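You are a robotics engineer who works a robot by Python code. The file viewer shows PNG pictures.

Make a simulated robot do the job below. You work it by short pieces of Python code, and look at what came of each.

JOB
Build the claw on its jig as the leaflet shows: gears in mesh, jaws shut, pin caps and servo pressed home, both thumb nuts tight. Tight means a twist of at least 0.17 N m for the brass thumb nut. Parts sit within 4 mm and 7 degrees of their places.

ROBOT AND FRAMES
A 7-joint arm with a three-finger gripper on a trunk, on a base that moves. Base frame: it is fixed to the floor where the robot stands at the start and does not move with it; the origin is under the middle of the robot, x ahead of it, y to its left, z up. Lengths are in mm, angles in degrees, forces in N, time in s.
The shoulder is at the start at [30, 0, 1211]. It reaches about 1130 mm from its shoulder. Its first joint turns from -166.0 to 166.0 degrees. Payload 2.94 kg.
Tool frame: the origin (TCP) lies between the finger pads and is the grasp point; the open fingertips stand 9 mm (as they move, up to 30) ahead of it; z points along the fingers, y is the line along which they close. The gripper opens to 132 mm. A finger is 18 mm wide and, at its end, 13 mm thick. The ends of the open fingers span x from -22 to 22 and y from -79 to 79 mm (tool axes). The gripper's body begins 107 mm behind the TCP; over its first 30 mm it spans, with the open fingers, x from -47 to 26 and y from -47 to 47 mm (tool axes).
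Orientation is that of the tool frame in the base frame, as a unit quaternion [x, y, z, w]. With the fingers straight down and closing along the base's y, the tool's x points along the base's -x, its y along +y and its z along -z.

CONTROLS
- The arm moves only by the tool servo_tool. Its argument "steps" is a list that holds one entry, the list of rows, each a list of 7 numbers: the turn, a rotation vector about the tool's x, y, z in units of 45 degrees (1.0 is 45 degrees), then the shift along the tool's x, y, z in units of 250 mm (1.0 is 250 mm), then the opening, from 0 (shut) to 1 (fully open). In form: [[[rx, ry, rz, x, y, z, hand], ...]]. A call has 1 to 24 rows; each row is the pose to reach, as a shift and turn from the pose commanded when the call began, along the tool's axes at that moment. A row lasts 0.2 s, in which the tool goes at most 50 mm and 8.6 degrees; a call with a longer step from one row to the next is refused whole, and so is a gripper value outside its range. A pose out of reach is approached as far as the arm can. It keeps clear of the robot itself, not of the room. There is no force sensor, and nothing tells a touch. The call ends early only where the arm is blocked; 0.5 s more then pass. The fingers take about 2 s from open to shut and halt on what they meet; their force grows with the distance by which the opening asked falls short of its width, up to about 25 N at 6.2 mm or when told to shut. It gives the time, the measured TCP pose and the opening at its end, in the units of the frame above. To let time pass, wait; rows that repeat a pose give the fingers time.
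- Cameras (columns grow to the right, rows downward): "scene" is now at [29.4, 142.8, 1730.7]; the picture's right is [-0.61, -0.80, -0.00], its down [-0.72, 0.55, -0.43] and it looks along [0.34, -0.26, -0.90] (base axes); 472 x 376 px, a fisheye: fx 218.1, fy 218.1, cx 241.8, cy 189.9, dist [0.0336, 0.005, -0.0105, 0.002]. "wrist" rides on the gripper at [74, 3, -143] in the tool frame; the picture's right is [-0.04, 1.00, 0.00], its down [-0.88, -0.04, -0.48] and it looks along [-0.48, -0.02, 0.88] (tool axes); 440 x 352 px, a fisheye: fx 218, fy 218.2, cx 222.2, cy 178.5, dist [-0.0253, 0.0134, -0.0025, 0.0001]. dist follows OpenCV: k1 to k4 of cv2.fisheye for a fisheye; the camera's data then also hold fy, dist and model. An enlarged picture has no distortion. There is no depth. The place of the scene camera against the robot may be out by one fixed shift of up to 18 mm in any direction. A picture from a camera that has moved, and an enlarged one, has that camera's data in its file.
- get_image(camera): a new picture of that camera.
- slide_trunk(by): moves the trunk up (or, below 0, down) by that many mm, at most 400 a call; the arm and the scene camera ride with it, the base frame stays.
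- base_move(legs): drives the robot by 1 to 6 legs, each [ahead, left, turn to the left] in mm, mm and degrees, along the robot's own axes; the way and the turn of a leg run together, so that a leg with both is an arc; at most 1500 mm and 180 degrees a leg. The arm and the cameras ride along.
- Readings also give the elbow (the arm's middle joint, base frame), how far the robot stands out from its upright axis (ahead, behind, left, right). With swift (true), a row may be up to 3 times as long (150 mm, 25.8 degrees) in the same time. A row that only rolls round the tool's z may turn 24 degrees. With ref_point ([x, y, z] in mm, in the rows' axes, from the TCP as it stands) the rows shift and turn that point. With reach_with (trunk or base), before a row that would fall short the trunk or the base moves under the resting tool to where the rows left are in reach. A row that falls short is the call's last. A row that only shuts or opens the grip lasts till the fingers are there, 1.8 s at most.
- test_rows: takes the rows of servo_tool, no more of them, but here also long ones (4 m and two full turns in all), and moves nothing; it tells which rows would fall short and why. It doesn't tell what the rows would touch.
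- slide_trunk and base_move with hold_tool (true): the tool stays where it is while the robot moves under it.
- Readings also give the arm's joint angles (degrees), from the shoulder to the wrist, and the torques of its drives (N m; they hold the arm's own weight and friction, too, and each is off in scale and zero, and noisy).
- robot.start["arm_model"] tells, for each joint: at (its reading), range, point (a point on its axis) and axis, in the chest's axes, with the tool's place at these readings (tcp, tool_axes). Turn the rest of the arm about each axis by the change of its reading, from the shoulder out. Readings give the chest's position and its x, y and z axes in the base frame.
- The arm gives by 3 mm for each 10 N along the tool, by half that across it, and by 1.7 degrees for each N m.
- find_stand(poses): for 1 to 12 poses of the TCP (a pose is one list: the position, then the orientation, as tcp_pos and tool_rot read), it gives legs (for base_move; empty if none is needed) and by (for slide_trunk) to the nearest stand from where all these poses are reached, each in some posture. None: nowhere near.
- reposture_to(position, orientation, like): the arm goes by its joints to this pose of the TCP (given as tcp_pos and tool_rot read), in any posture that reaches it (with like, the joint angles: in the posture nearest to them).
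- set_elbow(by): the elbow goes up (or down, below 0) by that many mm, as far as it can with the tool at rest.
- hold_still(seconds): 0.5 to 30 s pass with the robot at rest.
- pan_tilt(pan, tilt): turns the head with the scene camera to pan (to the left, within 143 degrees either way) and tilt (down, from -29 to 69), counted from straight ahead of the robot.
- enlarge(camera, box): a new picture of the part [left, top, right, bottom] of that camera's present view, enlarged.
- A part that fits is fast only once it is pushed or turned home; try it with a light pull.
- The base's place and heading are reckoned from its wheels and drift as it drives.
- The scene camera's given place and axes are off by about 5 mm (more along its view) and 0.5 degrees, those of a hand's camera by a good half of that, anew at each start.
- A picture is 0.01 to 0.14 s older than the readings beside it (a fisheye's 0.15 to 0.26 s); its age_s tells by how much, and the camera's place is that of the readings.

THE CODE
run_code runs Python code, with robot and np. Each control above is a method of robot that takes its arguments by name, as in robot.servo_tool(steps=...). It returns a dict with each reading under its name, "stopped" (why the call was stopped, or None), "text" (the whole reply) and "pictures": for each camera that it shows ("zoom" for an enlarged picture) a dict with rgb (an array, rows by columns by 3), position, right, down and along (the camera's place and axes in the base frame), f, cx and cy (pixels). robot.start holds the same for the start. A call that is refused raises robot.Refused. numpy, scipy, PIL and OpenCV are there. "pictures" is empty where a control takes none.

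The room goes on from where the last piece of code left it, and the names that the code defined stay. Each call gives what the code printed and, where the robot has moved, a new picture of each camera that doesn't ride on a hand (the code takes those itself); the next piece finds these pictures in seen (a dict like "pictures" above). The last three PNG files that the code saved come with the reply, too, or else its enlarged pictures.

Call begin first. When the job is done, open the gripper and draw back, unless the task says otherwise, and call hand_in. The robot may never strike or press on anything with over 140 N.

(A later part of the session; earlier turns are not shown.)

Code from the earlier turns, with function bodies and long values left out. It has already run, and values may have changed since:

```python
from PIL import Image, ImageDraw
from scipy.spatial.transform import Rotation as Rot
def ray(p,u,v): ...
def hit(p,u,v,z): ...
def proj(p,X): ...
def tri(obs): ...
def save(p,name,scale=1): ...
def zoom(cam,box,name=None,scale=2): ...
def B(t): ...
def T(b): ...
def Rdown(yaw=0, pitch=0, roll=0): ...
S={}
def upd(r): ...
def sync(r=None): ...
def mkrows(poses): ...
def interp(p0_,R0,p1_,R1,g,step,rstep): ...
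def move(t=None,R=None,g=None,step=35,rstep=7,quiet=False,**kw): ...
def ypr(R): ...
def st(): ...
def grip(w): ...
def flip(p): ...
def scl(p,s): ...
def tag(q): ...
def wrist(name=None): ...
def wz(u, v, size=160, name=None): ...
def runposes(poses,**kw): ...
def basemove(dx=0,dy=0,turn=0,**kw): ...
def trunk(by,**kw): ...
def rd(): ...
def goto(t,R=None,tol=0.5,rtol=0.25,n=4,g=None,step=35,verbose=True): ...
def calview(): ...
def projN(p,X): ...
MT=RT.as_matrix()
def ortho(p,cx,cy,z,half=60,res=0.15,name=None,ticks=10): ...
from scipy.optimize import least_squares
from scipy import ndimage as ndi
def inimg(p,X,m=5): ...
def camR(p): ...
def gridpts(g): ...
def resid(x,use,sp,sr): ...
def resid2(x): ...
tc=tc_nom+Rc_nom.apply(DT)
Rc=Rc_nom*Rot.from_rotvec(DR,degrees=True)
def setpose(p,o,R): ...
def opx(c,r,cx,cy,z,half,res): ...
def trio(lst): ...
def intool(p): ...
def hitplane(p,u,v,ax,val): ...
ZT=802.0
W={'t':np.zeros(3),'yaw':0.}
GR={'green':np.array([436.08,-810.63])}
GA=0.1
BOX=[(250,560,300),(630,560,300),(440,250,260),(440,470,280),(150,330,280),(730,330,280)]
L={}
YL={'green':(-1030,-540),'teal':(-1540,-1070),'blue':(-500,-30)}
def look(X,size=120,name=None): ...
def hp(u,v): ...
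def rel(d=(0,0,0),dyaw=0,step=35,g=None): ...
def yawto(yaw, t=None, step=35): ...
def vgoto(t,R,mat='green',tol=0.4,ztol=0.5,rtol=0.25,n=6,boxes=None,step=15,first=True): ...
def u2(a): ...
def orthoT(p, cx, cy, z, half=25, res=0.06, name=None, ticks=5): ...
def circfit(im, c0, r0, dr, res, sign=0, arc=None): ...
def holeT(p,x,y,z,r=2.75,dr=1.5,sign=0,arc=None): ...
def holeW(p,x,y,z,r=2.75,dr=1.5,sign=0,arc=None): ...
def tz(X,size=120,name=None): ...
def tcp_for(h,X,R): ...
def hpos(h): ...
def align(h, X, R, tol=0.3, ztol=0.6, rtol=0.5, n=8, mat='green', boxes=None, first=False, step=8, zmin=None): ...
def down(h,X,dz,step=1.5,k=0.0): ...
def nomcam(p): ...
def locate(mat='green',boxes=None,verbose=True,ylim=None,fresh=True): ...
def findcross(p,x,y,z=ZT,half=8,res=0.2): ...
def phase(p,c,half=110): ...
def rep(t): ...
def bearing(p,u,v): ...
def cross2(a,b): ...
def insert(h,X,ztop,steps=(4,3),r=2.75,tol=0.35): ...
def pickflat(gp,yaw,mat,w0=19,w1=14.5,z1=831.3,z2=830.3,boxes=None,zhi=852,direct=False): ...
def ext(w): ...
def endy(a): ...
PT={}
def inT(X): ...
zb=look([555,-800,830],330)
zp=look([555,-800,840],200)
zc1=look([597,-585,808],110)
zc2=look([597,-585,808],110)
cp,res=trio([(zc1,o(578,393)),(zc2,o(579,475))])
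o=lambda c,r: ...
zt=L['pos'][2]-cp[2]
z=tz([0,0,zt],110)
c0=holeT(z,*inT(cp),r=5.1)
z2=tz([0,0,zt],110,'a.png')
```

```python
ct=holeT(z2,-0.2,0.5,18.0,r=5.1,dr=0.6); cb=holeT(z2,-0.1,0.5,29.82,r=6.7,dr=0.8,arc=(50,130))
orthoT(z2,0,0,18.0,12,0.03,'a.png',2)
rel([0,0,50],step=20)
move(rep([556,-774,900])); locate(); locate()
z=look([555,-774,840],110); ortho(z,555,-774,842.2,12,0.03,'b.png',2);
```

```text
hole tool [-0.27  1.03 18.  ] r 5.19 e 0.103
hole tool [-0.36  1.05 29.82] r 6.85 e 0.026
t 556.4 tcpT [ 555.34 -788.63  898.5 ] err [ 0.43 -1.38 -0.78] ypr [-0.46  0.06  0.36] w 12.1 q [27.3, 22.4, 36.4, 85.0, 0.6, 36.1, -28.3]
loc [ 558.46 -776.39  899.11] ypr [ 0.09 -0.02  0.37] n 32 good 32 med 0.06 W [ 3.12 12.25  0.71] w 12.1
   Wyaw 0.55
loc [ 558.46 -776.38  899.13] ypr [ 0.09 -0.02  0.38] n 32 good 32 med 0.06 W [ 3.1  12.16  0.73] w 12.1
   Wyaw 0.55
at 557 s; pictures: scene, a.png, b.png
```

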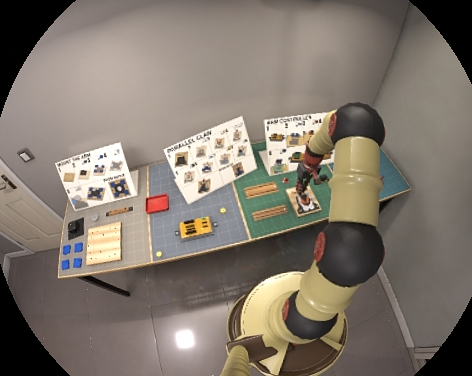

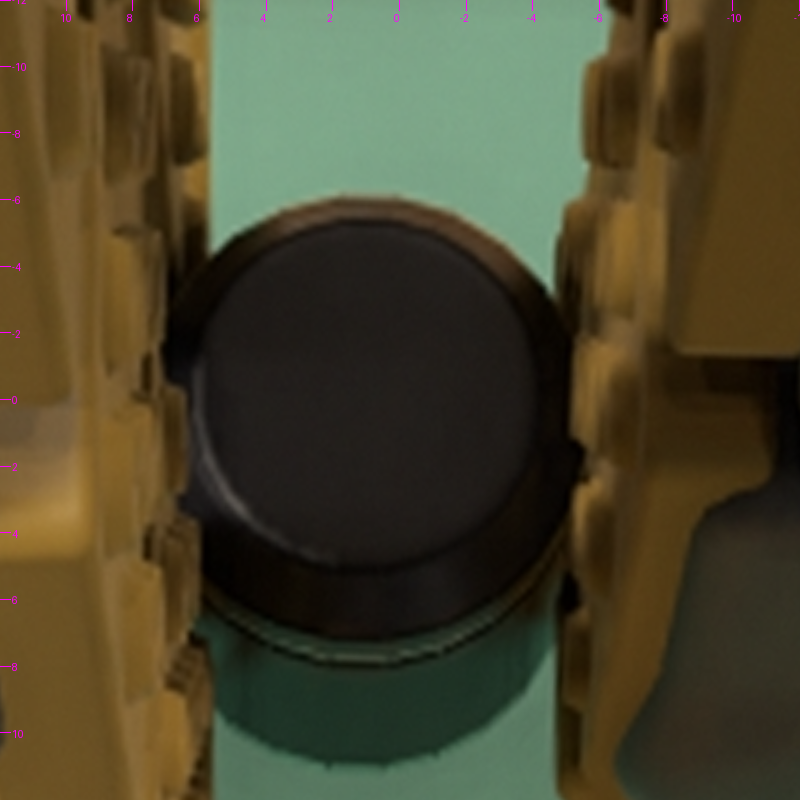

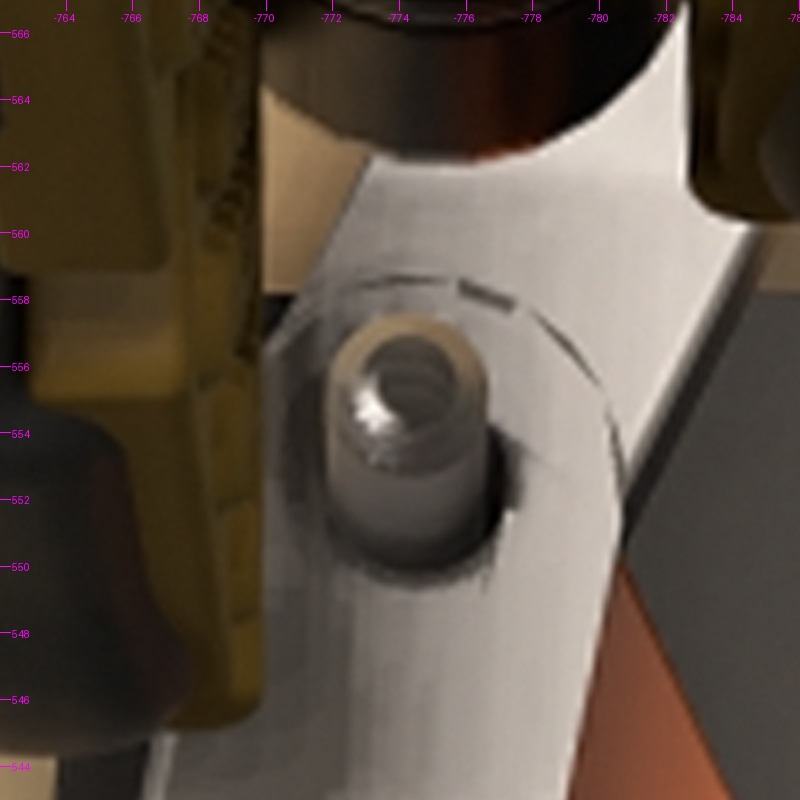

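```python
hb=np.array([-0.25,1.03,29.82]); X=np.array([555.4,-774.27]); R0=Rdown(0)
align(hb,[*X,852],R0,tol=1,ztol=1.5,n=3,step=10,rtol=0.3)
align(hb,[*X,844],R0,rtol=0.4,tol=0.33,ztol=0.8,n=10)
def capchk():
    z=tz([0,0,22],110); holeT(z,-0.25,1.03,18.0,r=5.1,dr=0.8); return z
ims=[]
if np.linalg.norm(hpos(hb)[:2]-X)<0.45:
    for dz in (4,2.5,2):
        down(hb,X,dz,k=0.4); ims.append(capchk())
    Image.fromarray(np.hstack([i['rgb'][200:800,240:640] for i in ims])).save('a.png')
```

```text
e [-0.88  0.19 -1.32] 0.18
point at [ 554.52 -774.08  850.68] tcp [ 554.34 -775.07  880.5 ] ypr [ 0.09  0.13 -0.07] w 12.1 t 558.7
   e [-0.01  1.8   0.43] 0.18
   e [ 1.51  0.66 -0.22] 0.19
   e [ 0.54  0.14 -0.06] 0.18
   e [-0.43 -0.22 -0.94] 0.19
   e [0.39 0.44 0.55] 0.19
   e [0.3  0.4  0.55] 0.19
   e [ 0.32 -0.31  0.69] 0.19
   e [-0.39  0.39 -0.12] 0.19
   e [-0.37  0.34 -0.14] 0.19
   e [-0.36 -0.36  0.01] 0.18
point at [ 555.04 -774.63  844.01] tcp [ 554.87 -775.63  873.83] ypr [ 0.08  0.15 -0.07] w 12.1 t 568.9
at 569 s; pictures: scene, 2341_zoom.png, 2342_zoom.png, 2343_zoom.png
```

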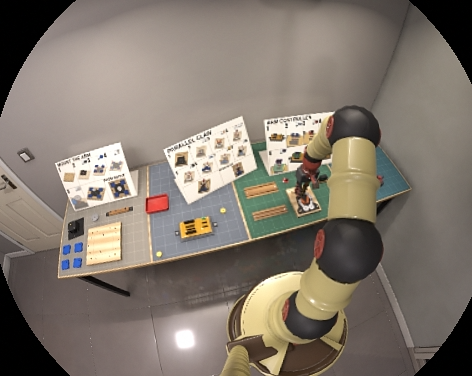

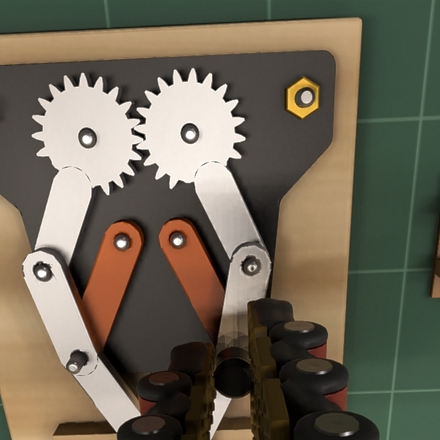

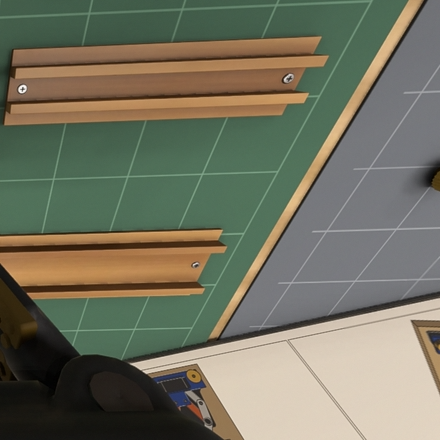

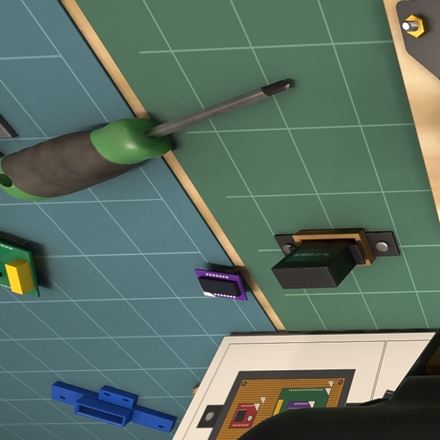

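```python
ims=[]
for dz in (4,2.5,2):
    down(hb,X,dz,k=0.5); ims.append(capchk())
Image.fromarray(np.hstack([i['rgb'][200:800,240:640] for i in ims])).save('a.png')
```

```text
down: hole [ 555.42 -773.82  840.77] off [0.02 0.45] lag -0.68 ypr [ 0.09  0.16 -0.07] tq [-37.03, -19.36, -10.2] w 12.1
hole tool [-0.61  0.74 18.  ] r 5.49 e 0.121
down: hole [ 555.6  -775.14  837.66] off [ 0.2  -0.87] lag -1.28 ypr [ 0.09  0.13 -0.05] tq [-37.7, -18.81, -9.5] w 12.1
hole tool [-0.58  0.65 18.  ] r 5.53 e 0.119
down: hole [ 555.6  -774.05  834.89] off [0.2  0.22] lag -2.58 ypr [ 0.1   0.12 -0.06] tq [-37.35, -18.91, -9.06] w 12.1
hole tool [-0.11  1.05 18.  ] r 5.36 e 0.026
at 573 s; pictures: scene, a.png
```

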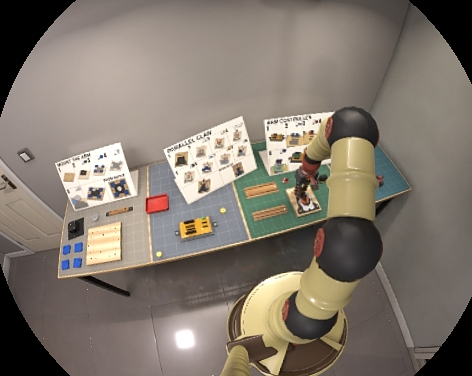

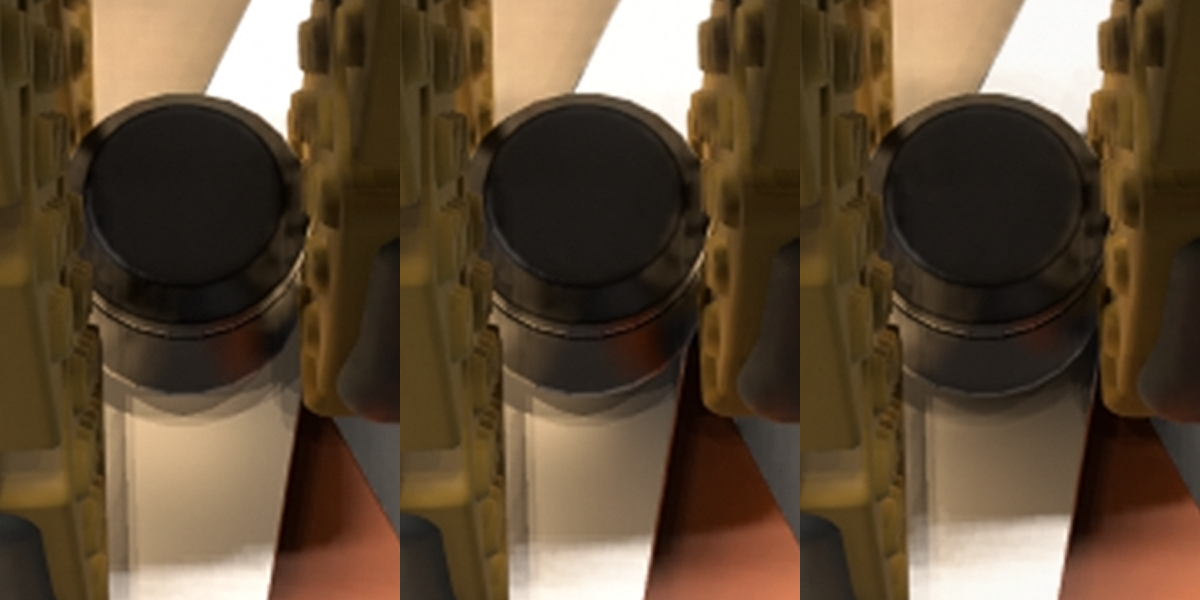

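```python
ims=[]
for dz in (1.5,1.5,1.5,1.5):
    down(hb,X,dz,k=0); ims.append(capchk())
Image.fromarray(np.hstack([i['rgb'][200:800,290:590] for i in ims])).save('a.png')
```

```text
down: hole [ 555.74 -774.39  834.61] off [ 0.34 -0.12] lag -0.88 ypr [ 0.06  0.1  -0.01] tq [-36.43, -18.56, -9.48] w 12.1
hole tool [-0.11  1.05 18.  ] r 5.36 e 0.025
down: hole [ 555.75 -774.3   834.42] off [ 0.35 -0.03] lag 0.42 ypr [ 0.05  0.03 -0.12] tq [-34.67, -17.18, -8.54] w 12.1
hole tool [-0.62  0.74 18.  ] r 5.49 e 0.108
down: hole [ 555.84 -774.26  834.22] off [0.44 0.01] lag 1.72 ypr [ 0.05  0.06 -0.16] tq [-31.64, -16.12, -8.57] w 12.1
hole tool [-0.11  1.05 18.  ] r 5.36 e 0.026
down: hole [ 556.   -774.49  834.24] off [ 0.6  -0.22] lag 3.22 ypr [ 0.06  0.04 -0.1 ] tq [-29.95, -14.79, -7.32] w 11.6
hole tool [-0.12  1.06 18.  ] r 5.36 e 0.027
at 576 s; pictures: scene, a.png
```

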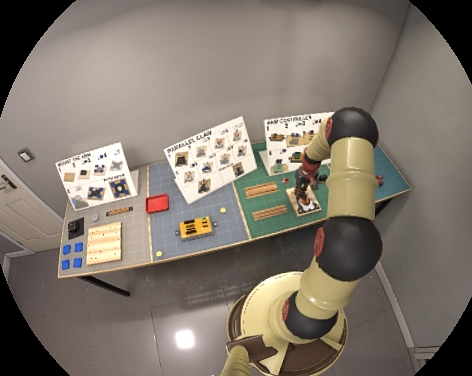

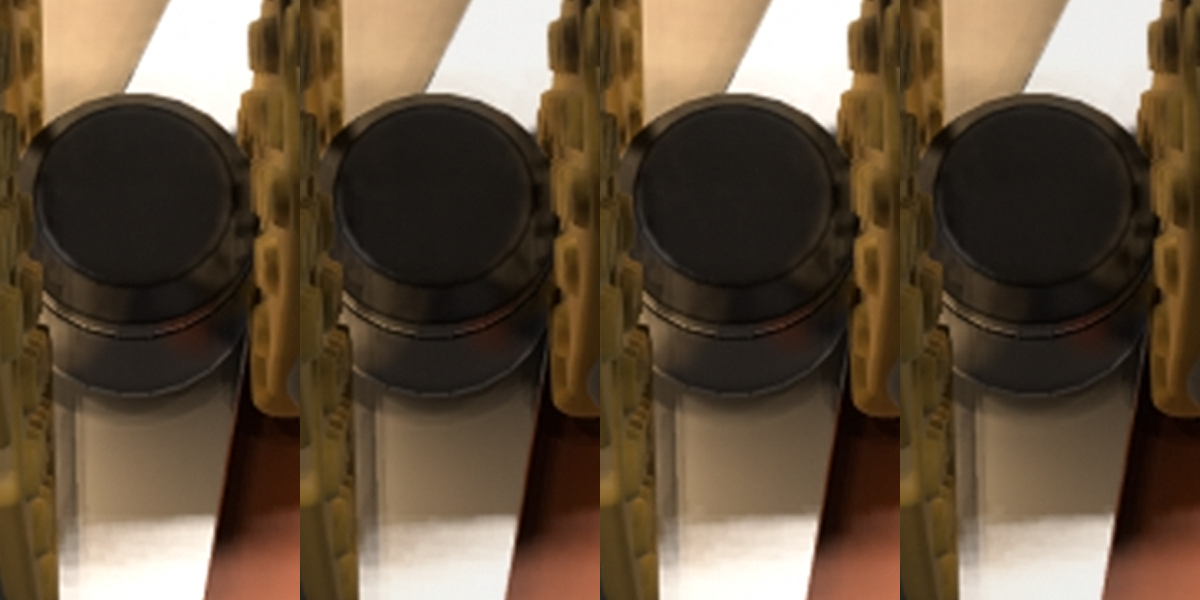

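```python
for dz in (1.5,1.5):
    down(hb,X,dz,k=0)
za=tz([10,0,30],140)
down(hb,X,-7,k=0); zb=tz([10,0,30],140)
down(hb,X,-(836.2-hpos(hb)[2]),k=0); zc=tz([10,0,30],140)
Image.fromarray(np.hstack([i['rgb'][100:880,240:700] for i in (za,zb,zc)])).save('a.png')
```

```text
down: hole [ 556.25 -774.59  834.17] off [ 0.85 -0.32] lag 3.12 ypr [ 0.02  0.05 -0.18] tq [-28.66, -14.06, -7.48] w 11.6
down: hole [ 556.88 -774.68  833.98] off [ 1.48 -0.41] lag 6.72 ypr [ 0.02  0.03 -0.22] tq [-26.12, -12.99, -6.61] w 11.6
down: hole [ 556.39 -773.68  834.22] off [0.99 0.59] lag -0.78 ypr [ 0.11  0.02 -0.17] tq [-33.54, -17.2, -8.55] w 11.6
down: hole [ 555.99 -773.73  834.55] off [0.59 0.54] lag -2.47 ypr [ 0.14  0.12 -0.09] tq [-36.61, -18.78, -9.95] w 11.6
at 581 s; pictures: scene, a.png
```

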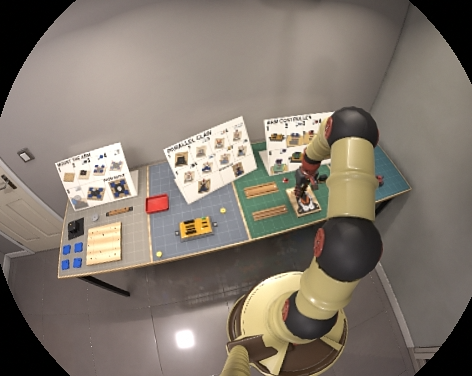

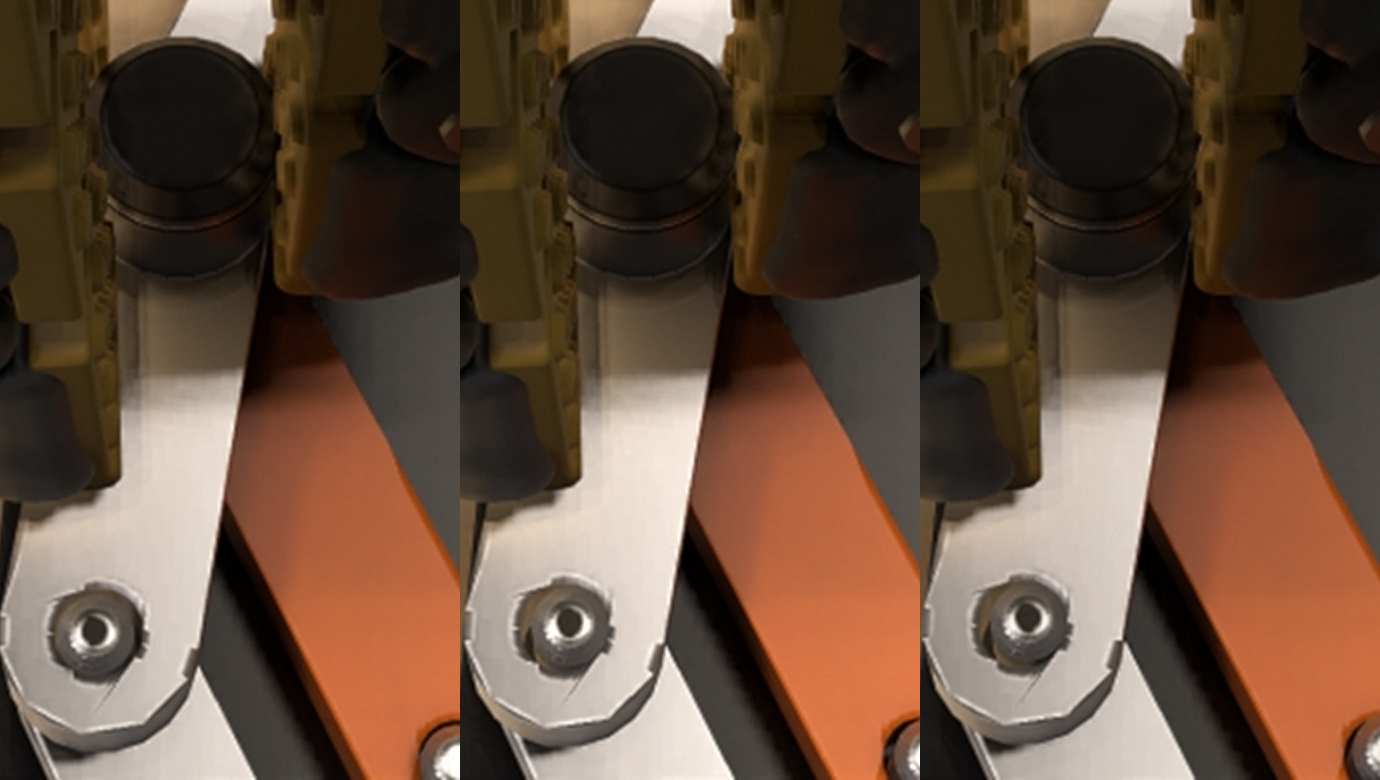

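```python
za=tz([20,-5,30],190)
down(hb,X,-2,k=0); zb=tz([20,-5,30],190)
Image.fromarray(np.hstack([i['rgb'][100:800,200:800] for i in (za,zb)])).save('a.png')
d=np.abs(za['rgb'].astype(int)-zb['rgb'].astype(int)).clip(0,85)*3; Image.fromarray(d.astype(np.uint8)).save('b.png')
```

```text
down: hole [ 555.82 -773.76  836.96] off [0.42 0.51] lag -2.67 ypr [ 0.15  0.04 -0.1 ] tq [-36.22, -17.85, -8.26] w 11.6
at 583 s; pictures: scene, a.png, b.png
```

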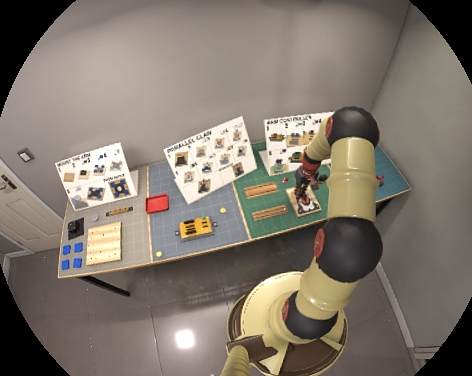

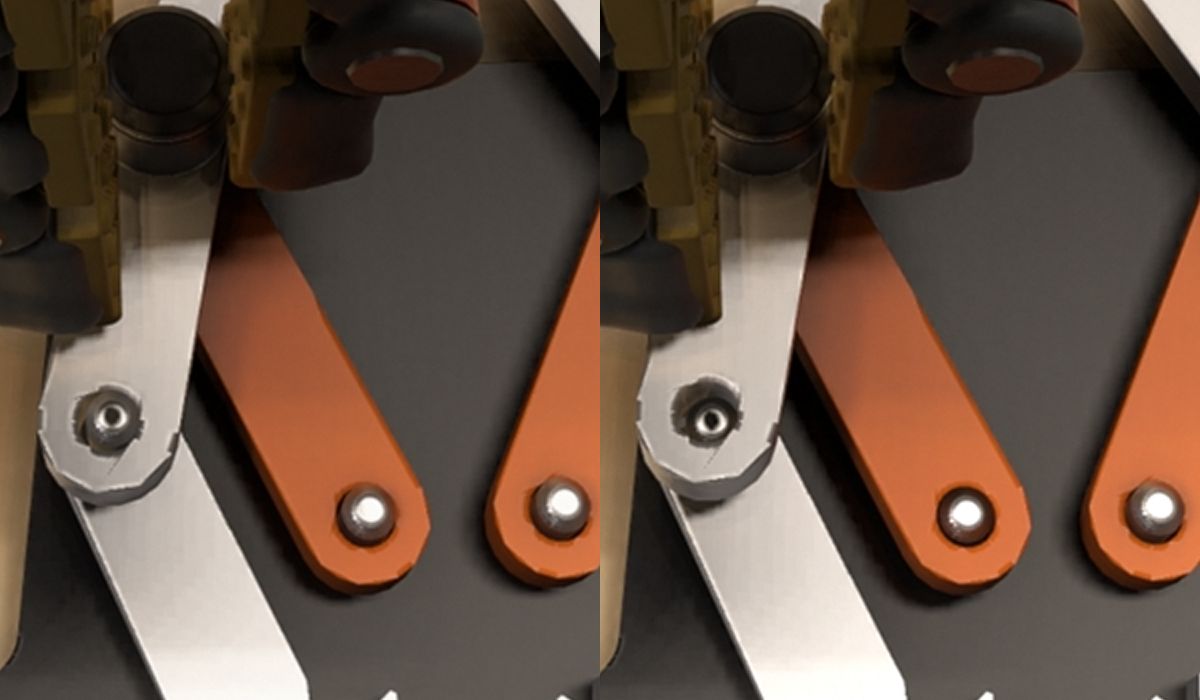

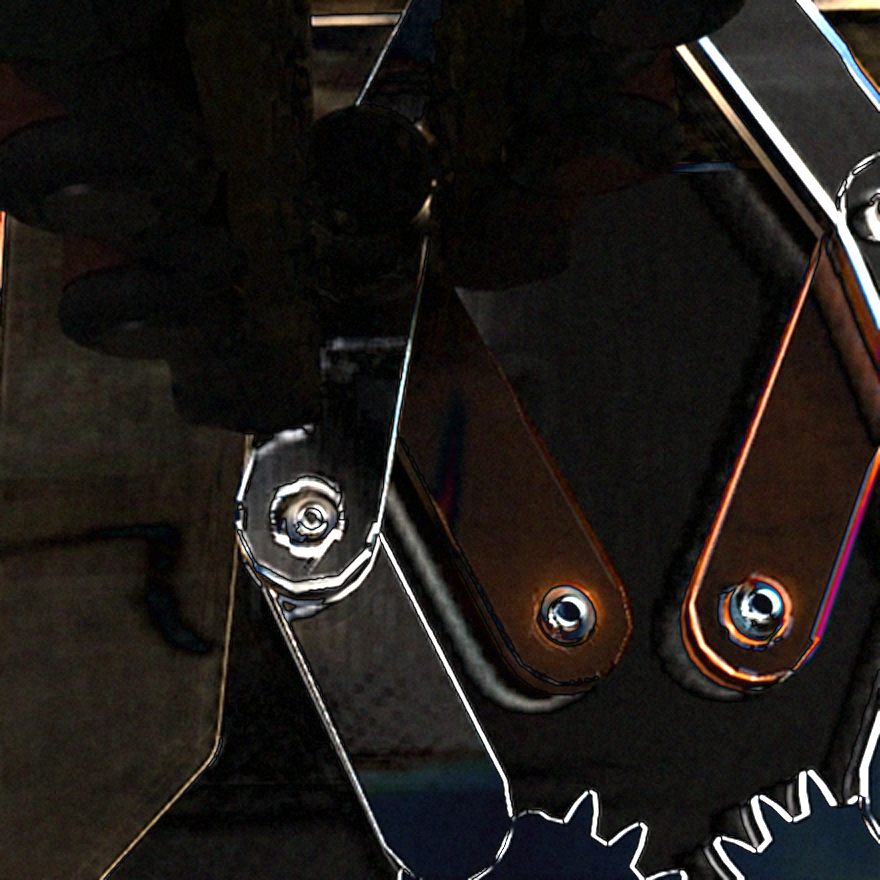

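```python
down(hb,X,2.0,k=0.7); down(hb,X,1.5,k=0.5)
grip(20); rel([0,0,20],step=5); rel([0,0,20],step=15); grip(70); locate()
zb=look([555,-800,830],330); ortho(zb,555,-800,833.8,75,0.165,'b.png')
grip(24)
move(rep([560,-700,1000]))
trunk(100)
basemove(0,-300); basemove(140,0)
yawto(-90,rep([700,-800,1130]))
```

```text
down: hole [ 555.85 -774.32  835.99] off [ 0.45 -0.05] lag -1.17 ypr [ 0.1  -0.03 -0.05] tq [-36.51, -16.87, -8.47] w 11.6
down: hole [ 555.98 -774.63  835.22] off [ 0.58 -0.36] lag -0.87 ypr [ 0.05 -0.05 -0.01] tq [-35.51, -17.45, -8.42] w 11.6
t 585.6 tcpT [ 551.33 -789.04  864.  ] err [ 0.69  0.01 -1.47] ypr [-0.46  0.    0.  ] w 19.6 q [27.3, 25.0, 37.9, 84.2, 0.1, 32.6, -27.9]
t 588.8 tcpT [ 553.38 -789.17  903.3 ] err [ 2.75 -0.12 -2.17] ypr [-0.58  0.28 -0.31] w 69.6 q [27.0, 21.7, 36.3, 85.5, -0.6, 36.3, -27.0]
loc [ 555.67 -775.6   903.66] ypr [ 0.04  0.35 -0.25] n 30 good 30 med 0.06 W [ 2.19 13.6   0.36] w 69.6
   Wyaw 0.58
t 590.6 tcpT [ 552.75 -788.86  903.2 ] err [ 2.11  0.19 -2.27] ypr [-0.58  0.05 -0.34] w 24.1 q [27.1, 21.5, 36.5, 85.8, -0.3, 35.8, -27.3]
t 592.4 tcpT [ 557.83 -712.31  998.  ] err [ 0.02  1.28 -1.64] ypr [-0.58  0.24 -0.08] w 24.1 q [19.9, 11.3, 33.5, 91.6, -0.2, 43.5, -20.2]
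chest [174.7, -487.8, 1288.8] None
t 594.4 tcpT [ 557.54 -714.22 1098.1 ] err [0. 0. 0.] ypr [-0.58  0.24 -0.08] w 24.1 q [19.9, 11.3, 33.1, 91.9, -0.2, 43.5, -20.3]
base T [   9.12 -820.88    0.  ] 16.2 None
t 596.7 tcpT [  551.11 -1017.57  1099.4 ] err [0. 0. 0.] ypr [-0.81  0.16 -0.32] w 24.1 q [19.8, 11.2, 33.1, 91.9, -0.2, 43.6, -20.1]
base T [ 149.73 -821.11    0.  ] 16.3 None
t 598.6 tcpT [  690.26 -1021.11  1100.7 ] err [0. 0. 0.] ypr [-0.92  0.02 -0.11] w 24.1 q [20.0, 11.0, 33.2, 92.1, -0.1, 43.5, -20.3]
t 602.1 tcpT [ 699.51 -813.7  1127.3 ] err [ 1.7  -0.1  -2.34] ypr [-89.78   0.05  -0.32] w 24.1 q [-2.2, 5.8, 32.8, 96.4, 0.2, 45.1, 90.5]
at 602 s; pictures: scene, b.png
```

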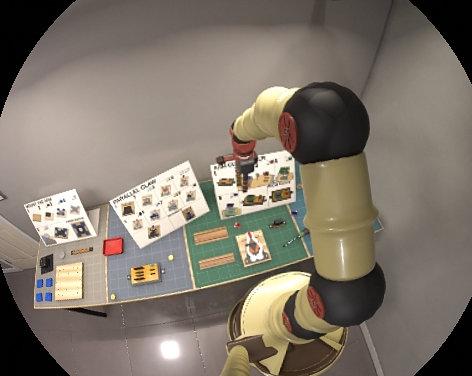

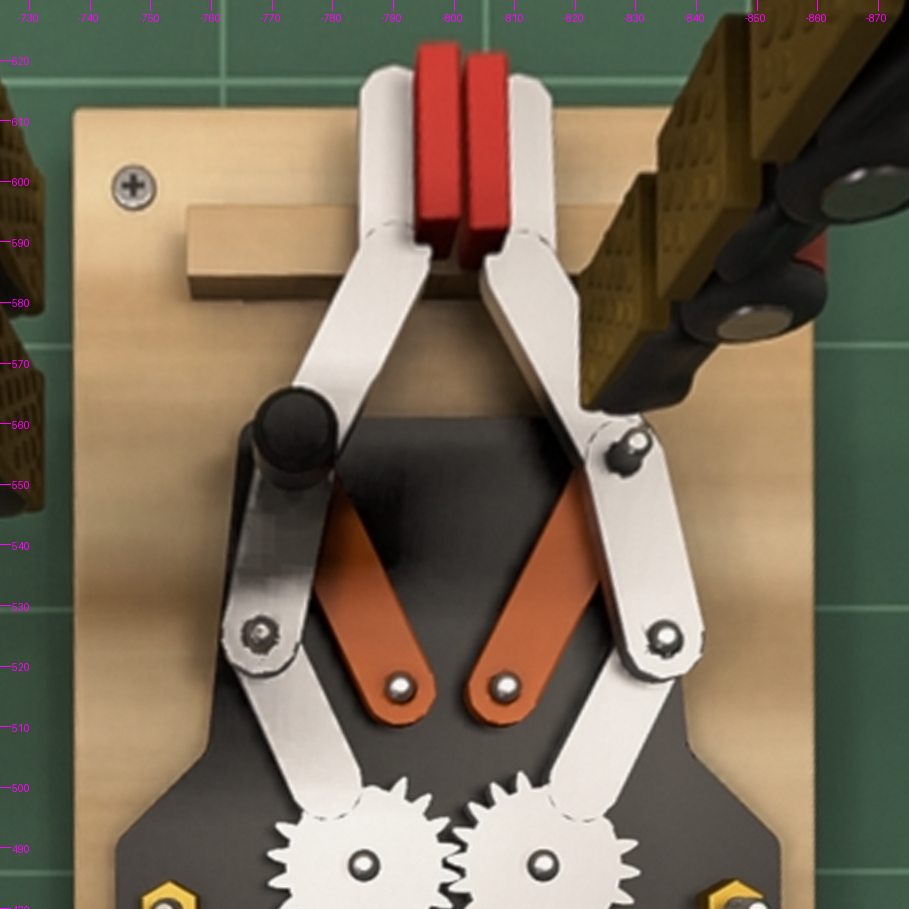

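```python
locate(); V1=dict(L); save(L['full'],'a.png')
move(rep([940,-800,1120]),step=25)
locate(); V2=dict(L); save(L['full'],'b.png')
zk=look([960,-800,810],130); ortho(zk,960,-800,813.8,50,0.12,'c.png');
```

```text
loc [ 698.96 -795.39 1127.54] ypr [-89.02   0.04  -0.21] n 33 good 33 med 0.08 W [-0.35 18.25  0.14] w 24.1
   Wyaw 0.60
t 605.1 tcpT [ 941.56 -819.56 1118.6 ] err [ 1.21 -1.31 -1.26] ypr [-89.78  -0.07  -0.09] w 24.1 q [-1.5, 42.2, 17.8, 55.4, 0.0, 64.4, 90.0]
loc [ 943.3  -796.89 1117.13] ypr [-88.96  -0.16  -0.15] n 22 good 22 med 0.05 W [ 0.48 22.02 -0.67] w 24.1
   Wyaw 0.73
at 606 s; pictures: scene, a.png, b.png, c.png
```

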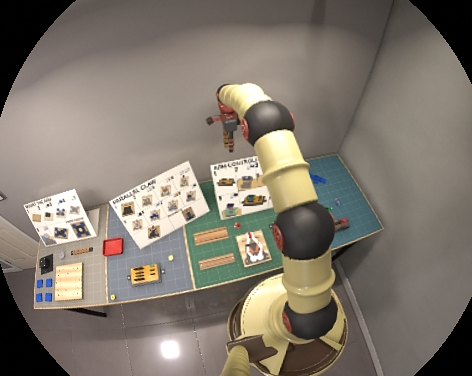

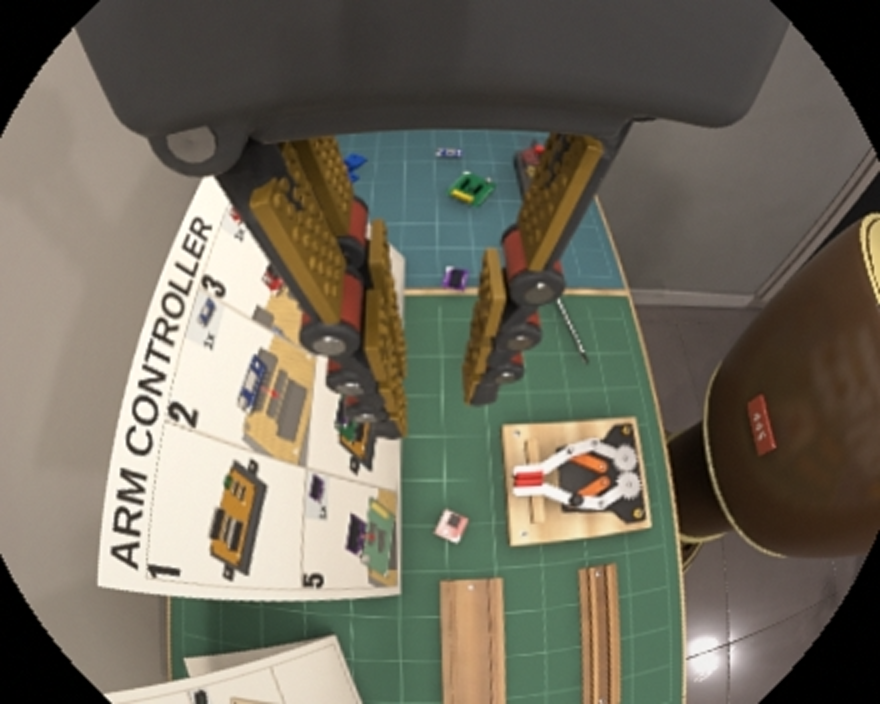

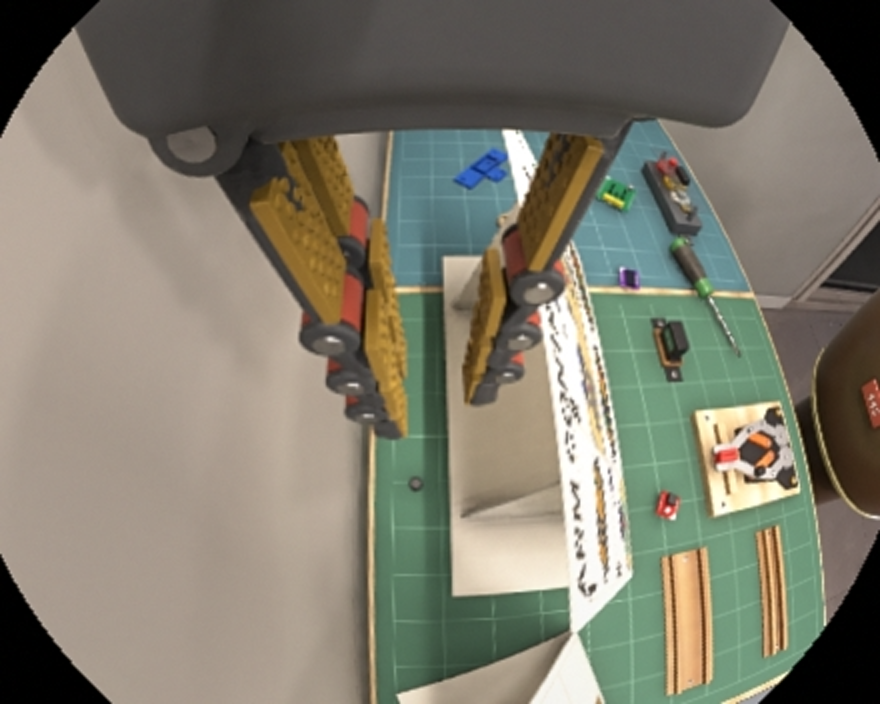

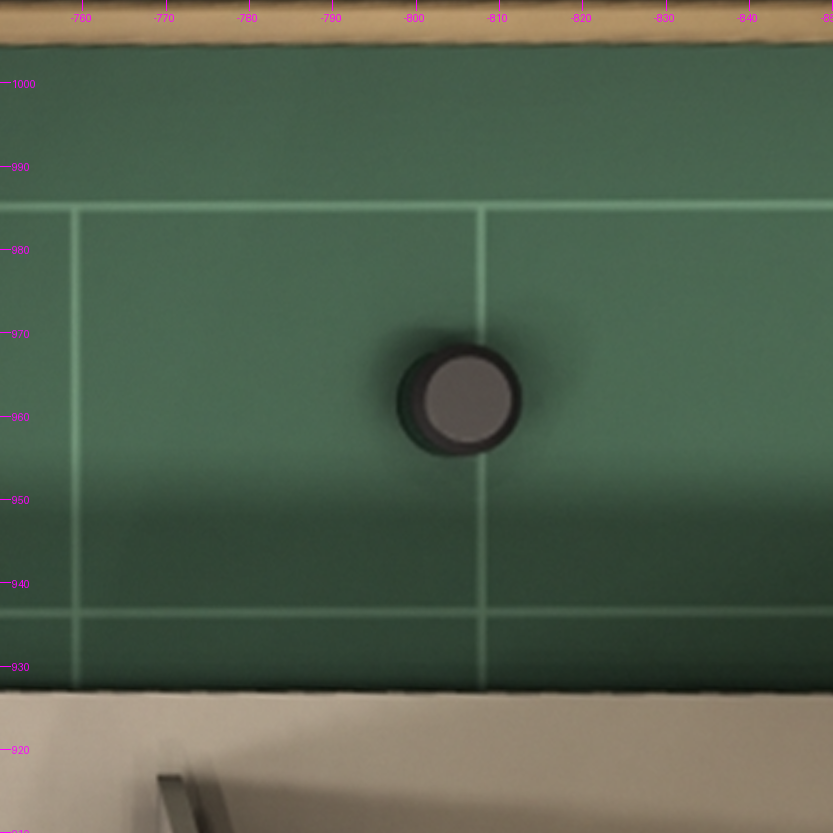

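```python
X,res=tri([(V1['full'],98,586),(V2['full'],572,634)]); LT=T(X); print(LT,res)
cp2=holeW(zk,962.1,-806.3,813.8,r=5.1)
print(robot.test_rows(steps=[mkrows([(B(rep([962,-806,831])),Rdown(-90.7),S['grip'])])])['text'])
move(rep([952,-806,1060]),Rdown(-90.7),step=15)
move(rep([953,-806,960]),step=15)
pw=wrist('a.png')
def sview(name,dz=150,h=45,dx=0):
    ps=robot.get_image(camera='scene')['pictures']['scene']
    u,v=proj(ps,S['pos']+[0,0,dz]+B([dx,0,0])); return zoom('scene',[u-h,v-h,u+h,v+h],name)
sview('b.png');
```

```text
[ 885.51 -685.75 1065.17] [0.4 0.4]
hole T [ 962.03 -806.21  813.8 ] r 5.15 e 0.046
every row is in reach
t 607.2 tcpT [ 952.95 -828.63 1057.9 ] err [ 1.43 -0.61 -2.77] ypr [-90.77  -0.11  -0.34] w 24.1 q [-0.9, 47.3, 18.5, 53.0, -0.1, 61.2, 90.4]
t 609.2 tcpT [ 954.21 -830.29  958.4 ] err [ 1.69 -2.27 -2.27] ypr [-90.77  -0.18  -0.44] w 24.1 q [-0.9, 54.2, 20.6, 50.6, -0.2, 54.5, 90.4]
at 609 s; pictures: scene, a.png, b.png
```

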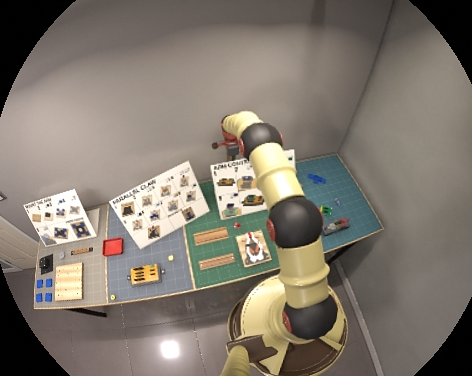

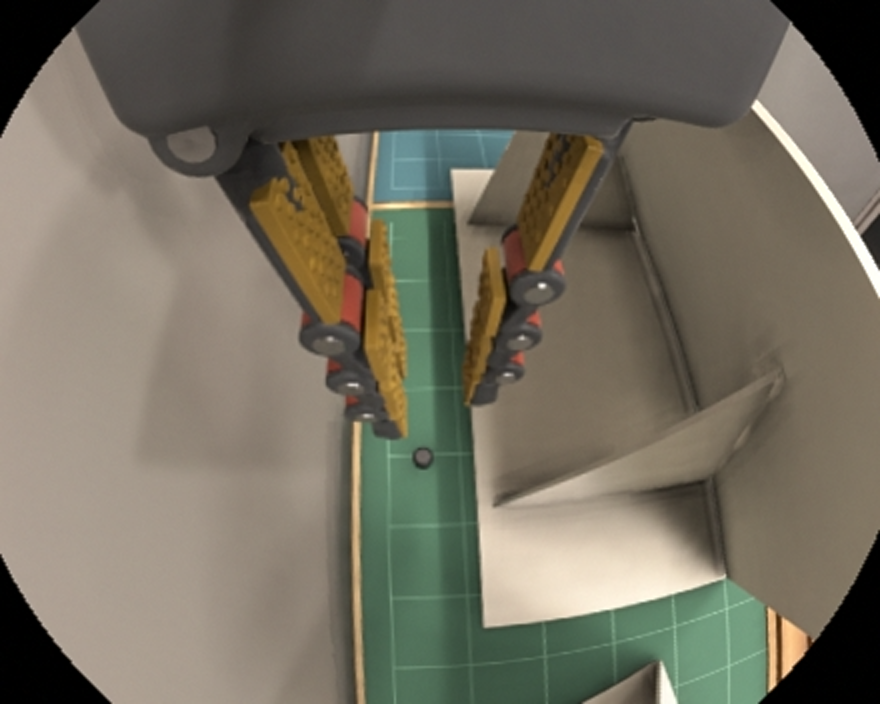

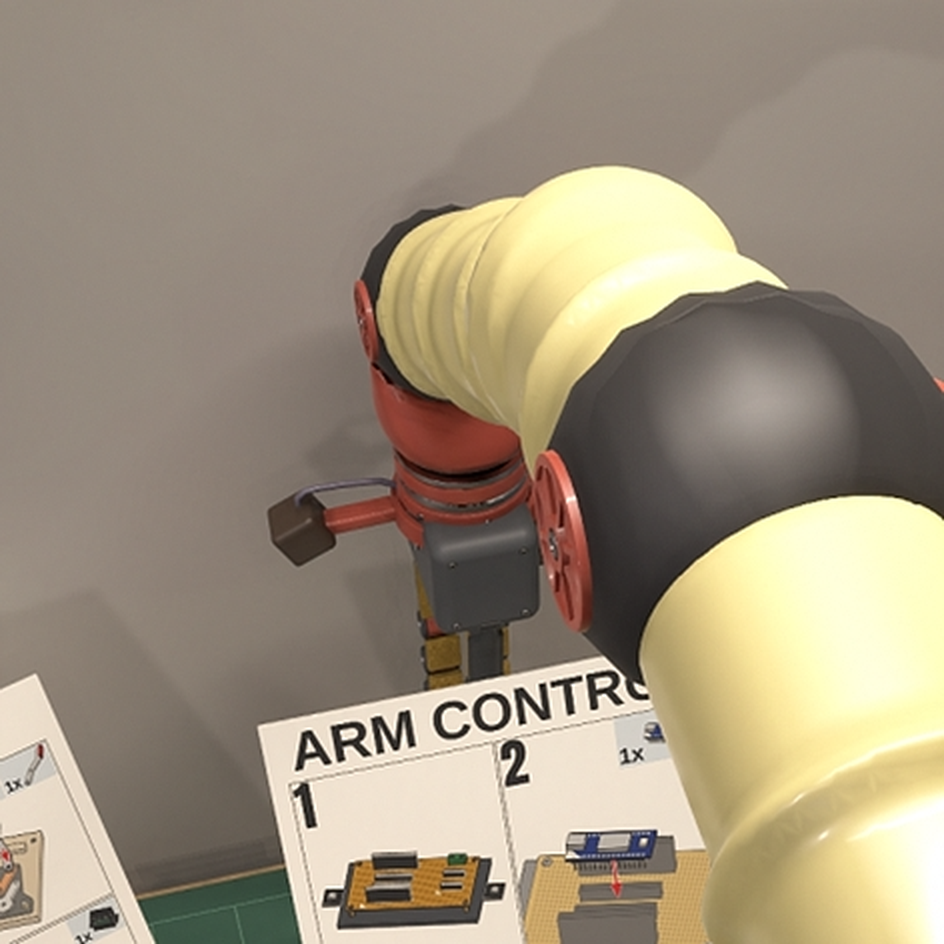

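```python
def findcross(p,x,y,z=ZT,half=8,res=0.2):
    cs=np.array([[x+a,y+b,z] for a in(-half,half) for b in(-half,half)])@MT.T
    if not inimg(p,cs): return None
    im=ortho(p,x,y,z,half,res).astype(float); g=im.mean(2); n=g.shape[0]; out=[]
    med=np.median(im.reshape(-1,3),0)
    if med[0]>max(med[1],med[2])+1 or np.abs(im-med).max(2).mean()>14: return None
    for ax in (1,0):
        pr=np.median(g[int(n*.6):] if (x>975 and ax==0) else g,ax); f=ndi.gaussian_filter1d(pr,2)-ndi.gaussian_filter1d(pr,11)
        k=np.argmax(f)
        if k<11 or k>n-12 or f[k]<3: return None
        w=np.clip(f[k-8:k+9]-0.3*f[k],0,None); out.append((w*np.arange(k-8,k+9)).sum()/w.sum())
    return np.array([x-(out[0]-(n-1)/2)*res,y-(out[1]-(n-1)/2)*res,z])
def _locate(mat='green',boxes=None,verbose=True,ylim=None,fresh=True):
    if fresh: rd()
    p=wrist(); o0,R0=nomcam(p); tp=T(S['pos'])+W['t']
    zs=[wz(*b) for b in (boxes or BOX)]
    c=tp[:2]; g=GR[mat]
    sh=np.zeros(2) if S.get('nophase') else (g-phase(setpose(p,o0,R0),c)+25)%50-25
    o=o0+B([sh[0],sh[1],0]); R=R0; yl=ylim or YL[mat]
    RG=Rot.from_euler('z',GA,degrees=True)
    i0,j0=np.round((c-g)/50).astype(int)
    P=[np.r_[g,ZT]+RG.apply([50*i,50*j,0]) for i in range(i0-5,i0+6) for j in range(j0-5,j0+6)]
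    P=[q for q in P if 470<q[0]<995 and yl[0]<q[1]<yl[1]]
    for it in range(2):
        PP=[];DD=[]
        for z in zs:
            z=setpose(z,o,R)
            for q in P:
                X=findcross(z,q[0],q[1])
                if X is not None:
                    d=R.inv().apply(B(X)-o); PP.append(B(q)); DD.append(d/np.linalg.norm(d))
        PP=np.array(PP);DD=np.array(DD)
        if len(PP)<4: raise RuntimeError('few crosses %d'%len(PP))
        def f(x):
            Rr=R0*Rot.from_rotvec(x[3:],degrees=True); d=Rr.inv().apply(PP-(o0+x[:3])); d/=np.linalg.norm(d,axis=1)[:,None]
            return np.r_[((d-DD)*250/0.06).ravel(),x[:2]/10,x[2]/1.0,x[3:]/0.2]
        s=least_squares(f,np.r_[o-o0,0,0,0],loss='cauchy',f_scale=2)
        e=np.linalg.norm(s.fun[:-6].reshape(-1,3),axis=1)*0.06
        o=o0+s.x[:3]; R=R0*Rot.from_rotvec(s.x[3:],degrees=True)
    Rt=R*Rc.inv(); pt=T(o-Rt.apply(tc))
    dW=pt-T(S['pos'])-W['t']; W['t']=pt-T(S['pos'])
    L.update(o=o,R=R,pos=pt,rot=Rt,full=setpose(p,o,R),zs=[setpose(z,o,R) for z in zs])
    if verbose or np.abs(dW).max()>4: print('loc',pt,'ypr',ypr(Rt),'n',len(PP),'good',(e<0.25).sum(),'med %.2f'%np.median(e),'W',W['t'],'w',S['w'])
    if S.get('nophase') and np.abs(dW).max()>5: raise RuntimeError('jump')
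    return pt,Rt
S['nophase']=True
SB=[(430,610,180),(430,470,180),(430,300,200),(330,560,240),(540,560,240)]
locate('green',SB)
vgoto([958,-806.2,890],Rdown(-90),tol=2,ztol=3,rtol=0.5,n=2,boxes=SB,first=False,step=12)
zk=look(cp2,110); cp2=holeW(zk,*cp2,r=5.1)
vgoto([cp2[0]-0.8,cp2[1],852],Rdown(-90),tol=1,ztol=2,rtol=0.5,n=3,boxes=SB,first=False,step=8)
save(L['full'],'a.png'); sview('b.png'); print(S['r']['joint angles'],S['r']['joint torques'])
```

```text
loc [ 954.62 -807.18  958.76] ypr [-89.97  -0.16  -0.38] n 22 good 22 med 0.04 W [ 0.07 23.01  0.46] w 24.1
   Wyaw 0.77
   e [-1.03 -0.21 -1.38] 0.14
at [ 956.97 -806.41  888.62] ypr [-89.97   0.12   0.08] w 24.1 t 612.0
hole T [ 961.87 -806.03  813.8 ] r 5.11 e 0.025
   e [1.25 1.8  0.61] 0.19
   e [1.03 0.   0.51] 0.22
   e [-0.91 -0.17 -0.5 ] 0.18
at [ 960.16 -806.2   851.5 ] ypr [-89.98   0.07   0.16] w 24.1 t 616.0
[-0.8, 65.3, 20.3, 44.3, 0.2, 49.6, 90.1] [0.58, -51.74, -21.98, -13.71, -0.05, 0.13, 0.01]
at 616 s; pictures: scene, a.png, b.png
```

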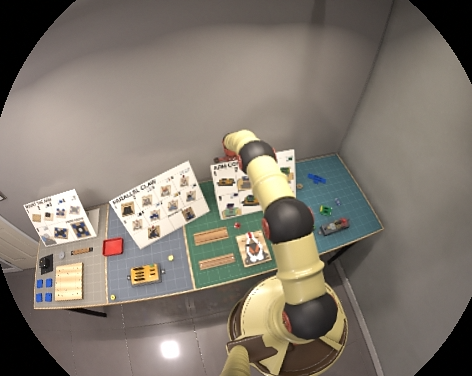

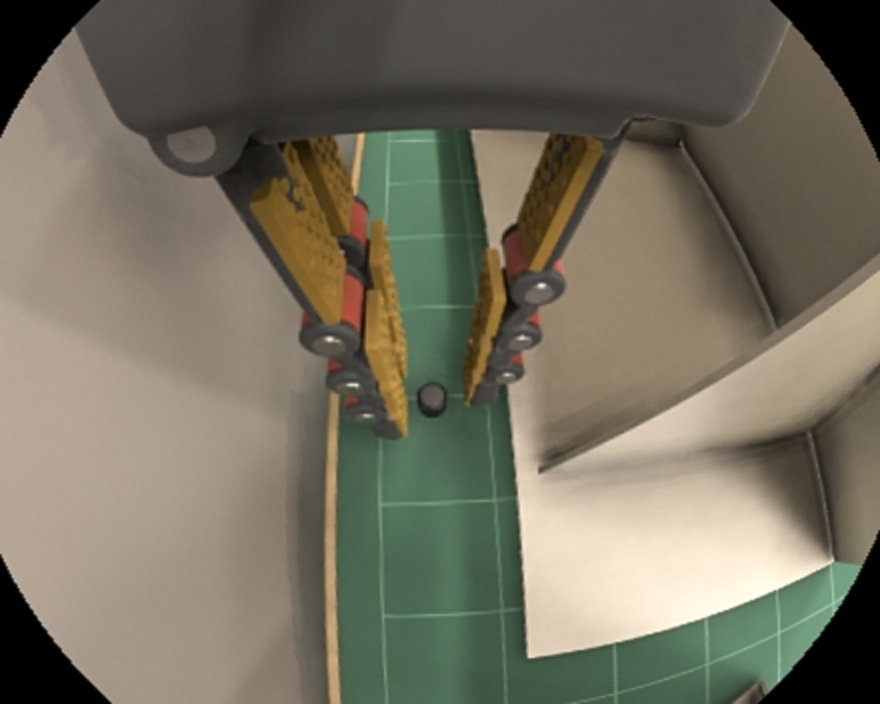

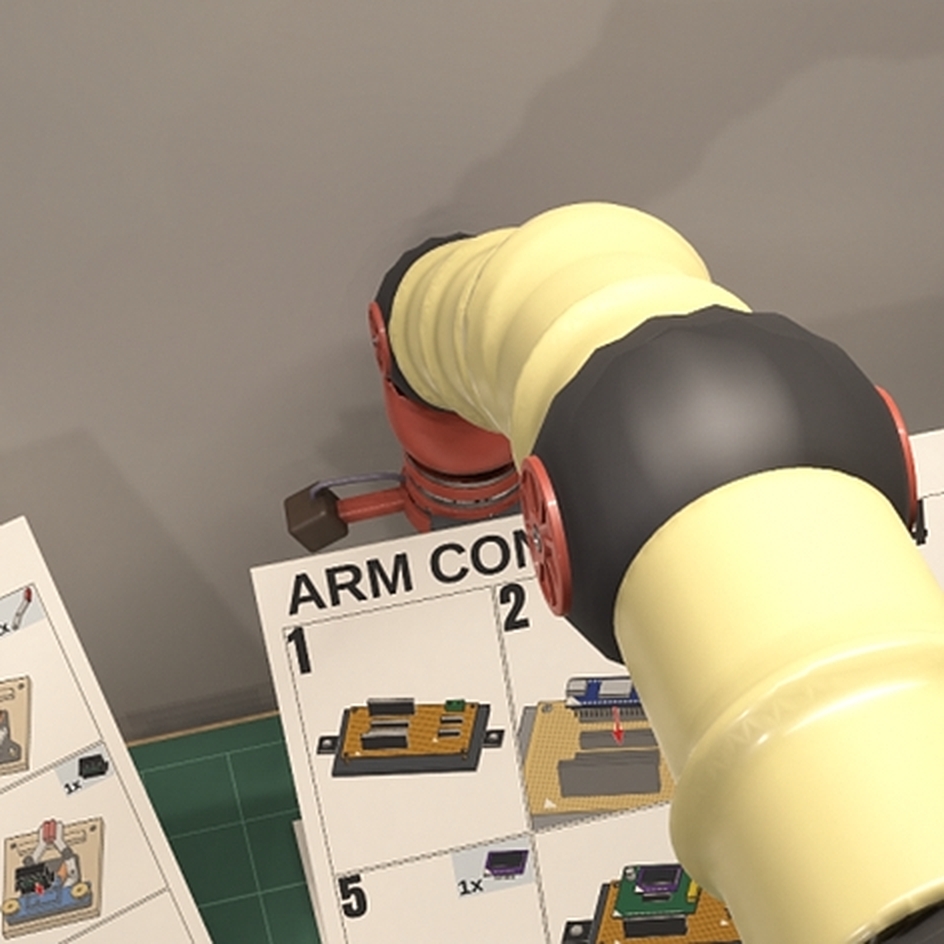

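```python
SB=[(440,610,200),(440,480,200),(430,280,220),(340,560,240),(540,560,240)]
vgoto([cp2[0]-0.9,cp2[1],832.2],Rdown(-90),tol=0.9,ztol=0.6,rtol=0.6,n=4,boxes=SB,first=False,step=4)
grip(0); rd(); locate('green',SB); zb2=L['pos'][2]-802
z=tz([0,0,20],110); 
rel([0,0,6],step=2); rel([-6,0,25],step=6); rd(); print(S['w'])
z2=tz([0,0,20],110); orthoT(z2,0,0,zb2-11.82,12,0.03,'a.png',2)
ct=holeT(z2,-0.2,1,zb2-11.82,r=5.1,dr=0.6); cb=holeT(z2,-0.2,1,zb2,r=6.75,dr=0.8,arc=(50,130))
if S['w']>10:
    move(rep([952,-806,960]),step=15); move(rep([950,-806,1130]),step=20)
```

```text
e [ 0.74 -0.57  0.1 ] 0.15
at [ 961.72 -806.6   832.3 ] ypr [-89.97   0.04   0.14] w 24.1 t 617.9
t 618.8 tcpT [ 961.97 -828.66  832.  ] err [ 2.98 -0.72 -3.09] ypr [-90.77   0.07   0.09] w 11.7 q [-0.8, 68.0, 19.7, 42.4, 0.1, 49.4, 90.1]
loc [ 962.07 -806.48  832.13] ypr [-89.97  -0.02   0.05] n 9 good 9 med 0.04 W [ 0.1  22.18  0.13] w 11.7
   Wyaw 0.80
11.7
hole tool [ 0.3   1.   18.31] r 5.10 e 0.024
hole tool [ 0.26  1.14 30.13] r 6.79 e 0.038
t 624.6 tcpT [ 953.9  -830.61  956.6 ] err [ 2.   -2.43 -3.27] ypr [-90.77   0.14   0.18] w 11.7 q [-0.7, 54.0, 20.7, 51.2, 0.1, 53.6, 90.0]
t 626.8 tcpT [ 951.52 -828.18 1127.6 ] err [ 1.62  0.01 -2.27] ypr [-90.77   0.16   0.02] w 11.7 q [-0.8, 43.8, 16.1, 53.5, 0.1, 66.2, 90.2]
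at 627 s; pictures: scene, a.png
```

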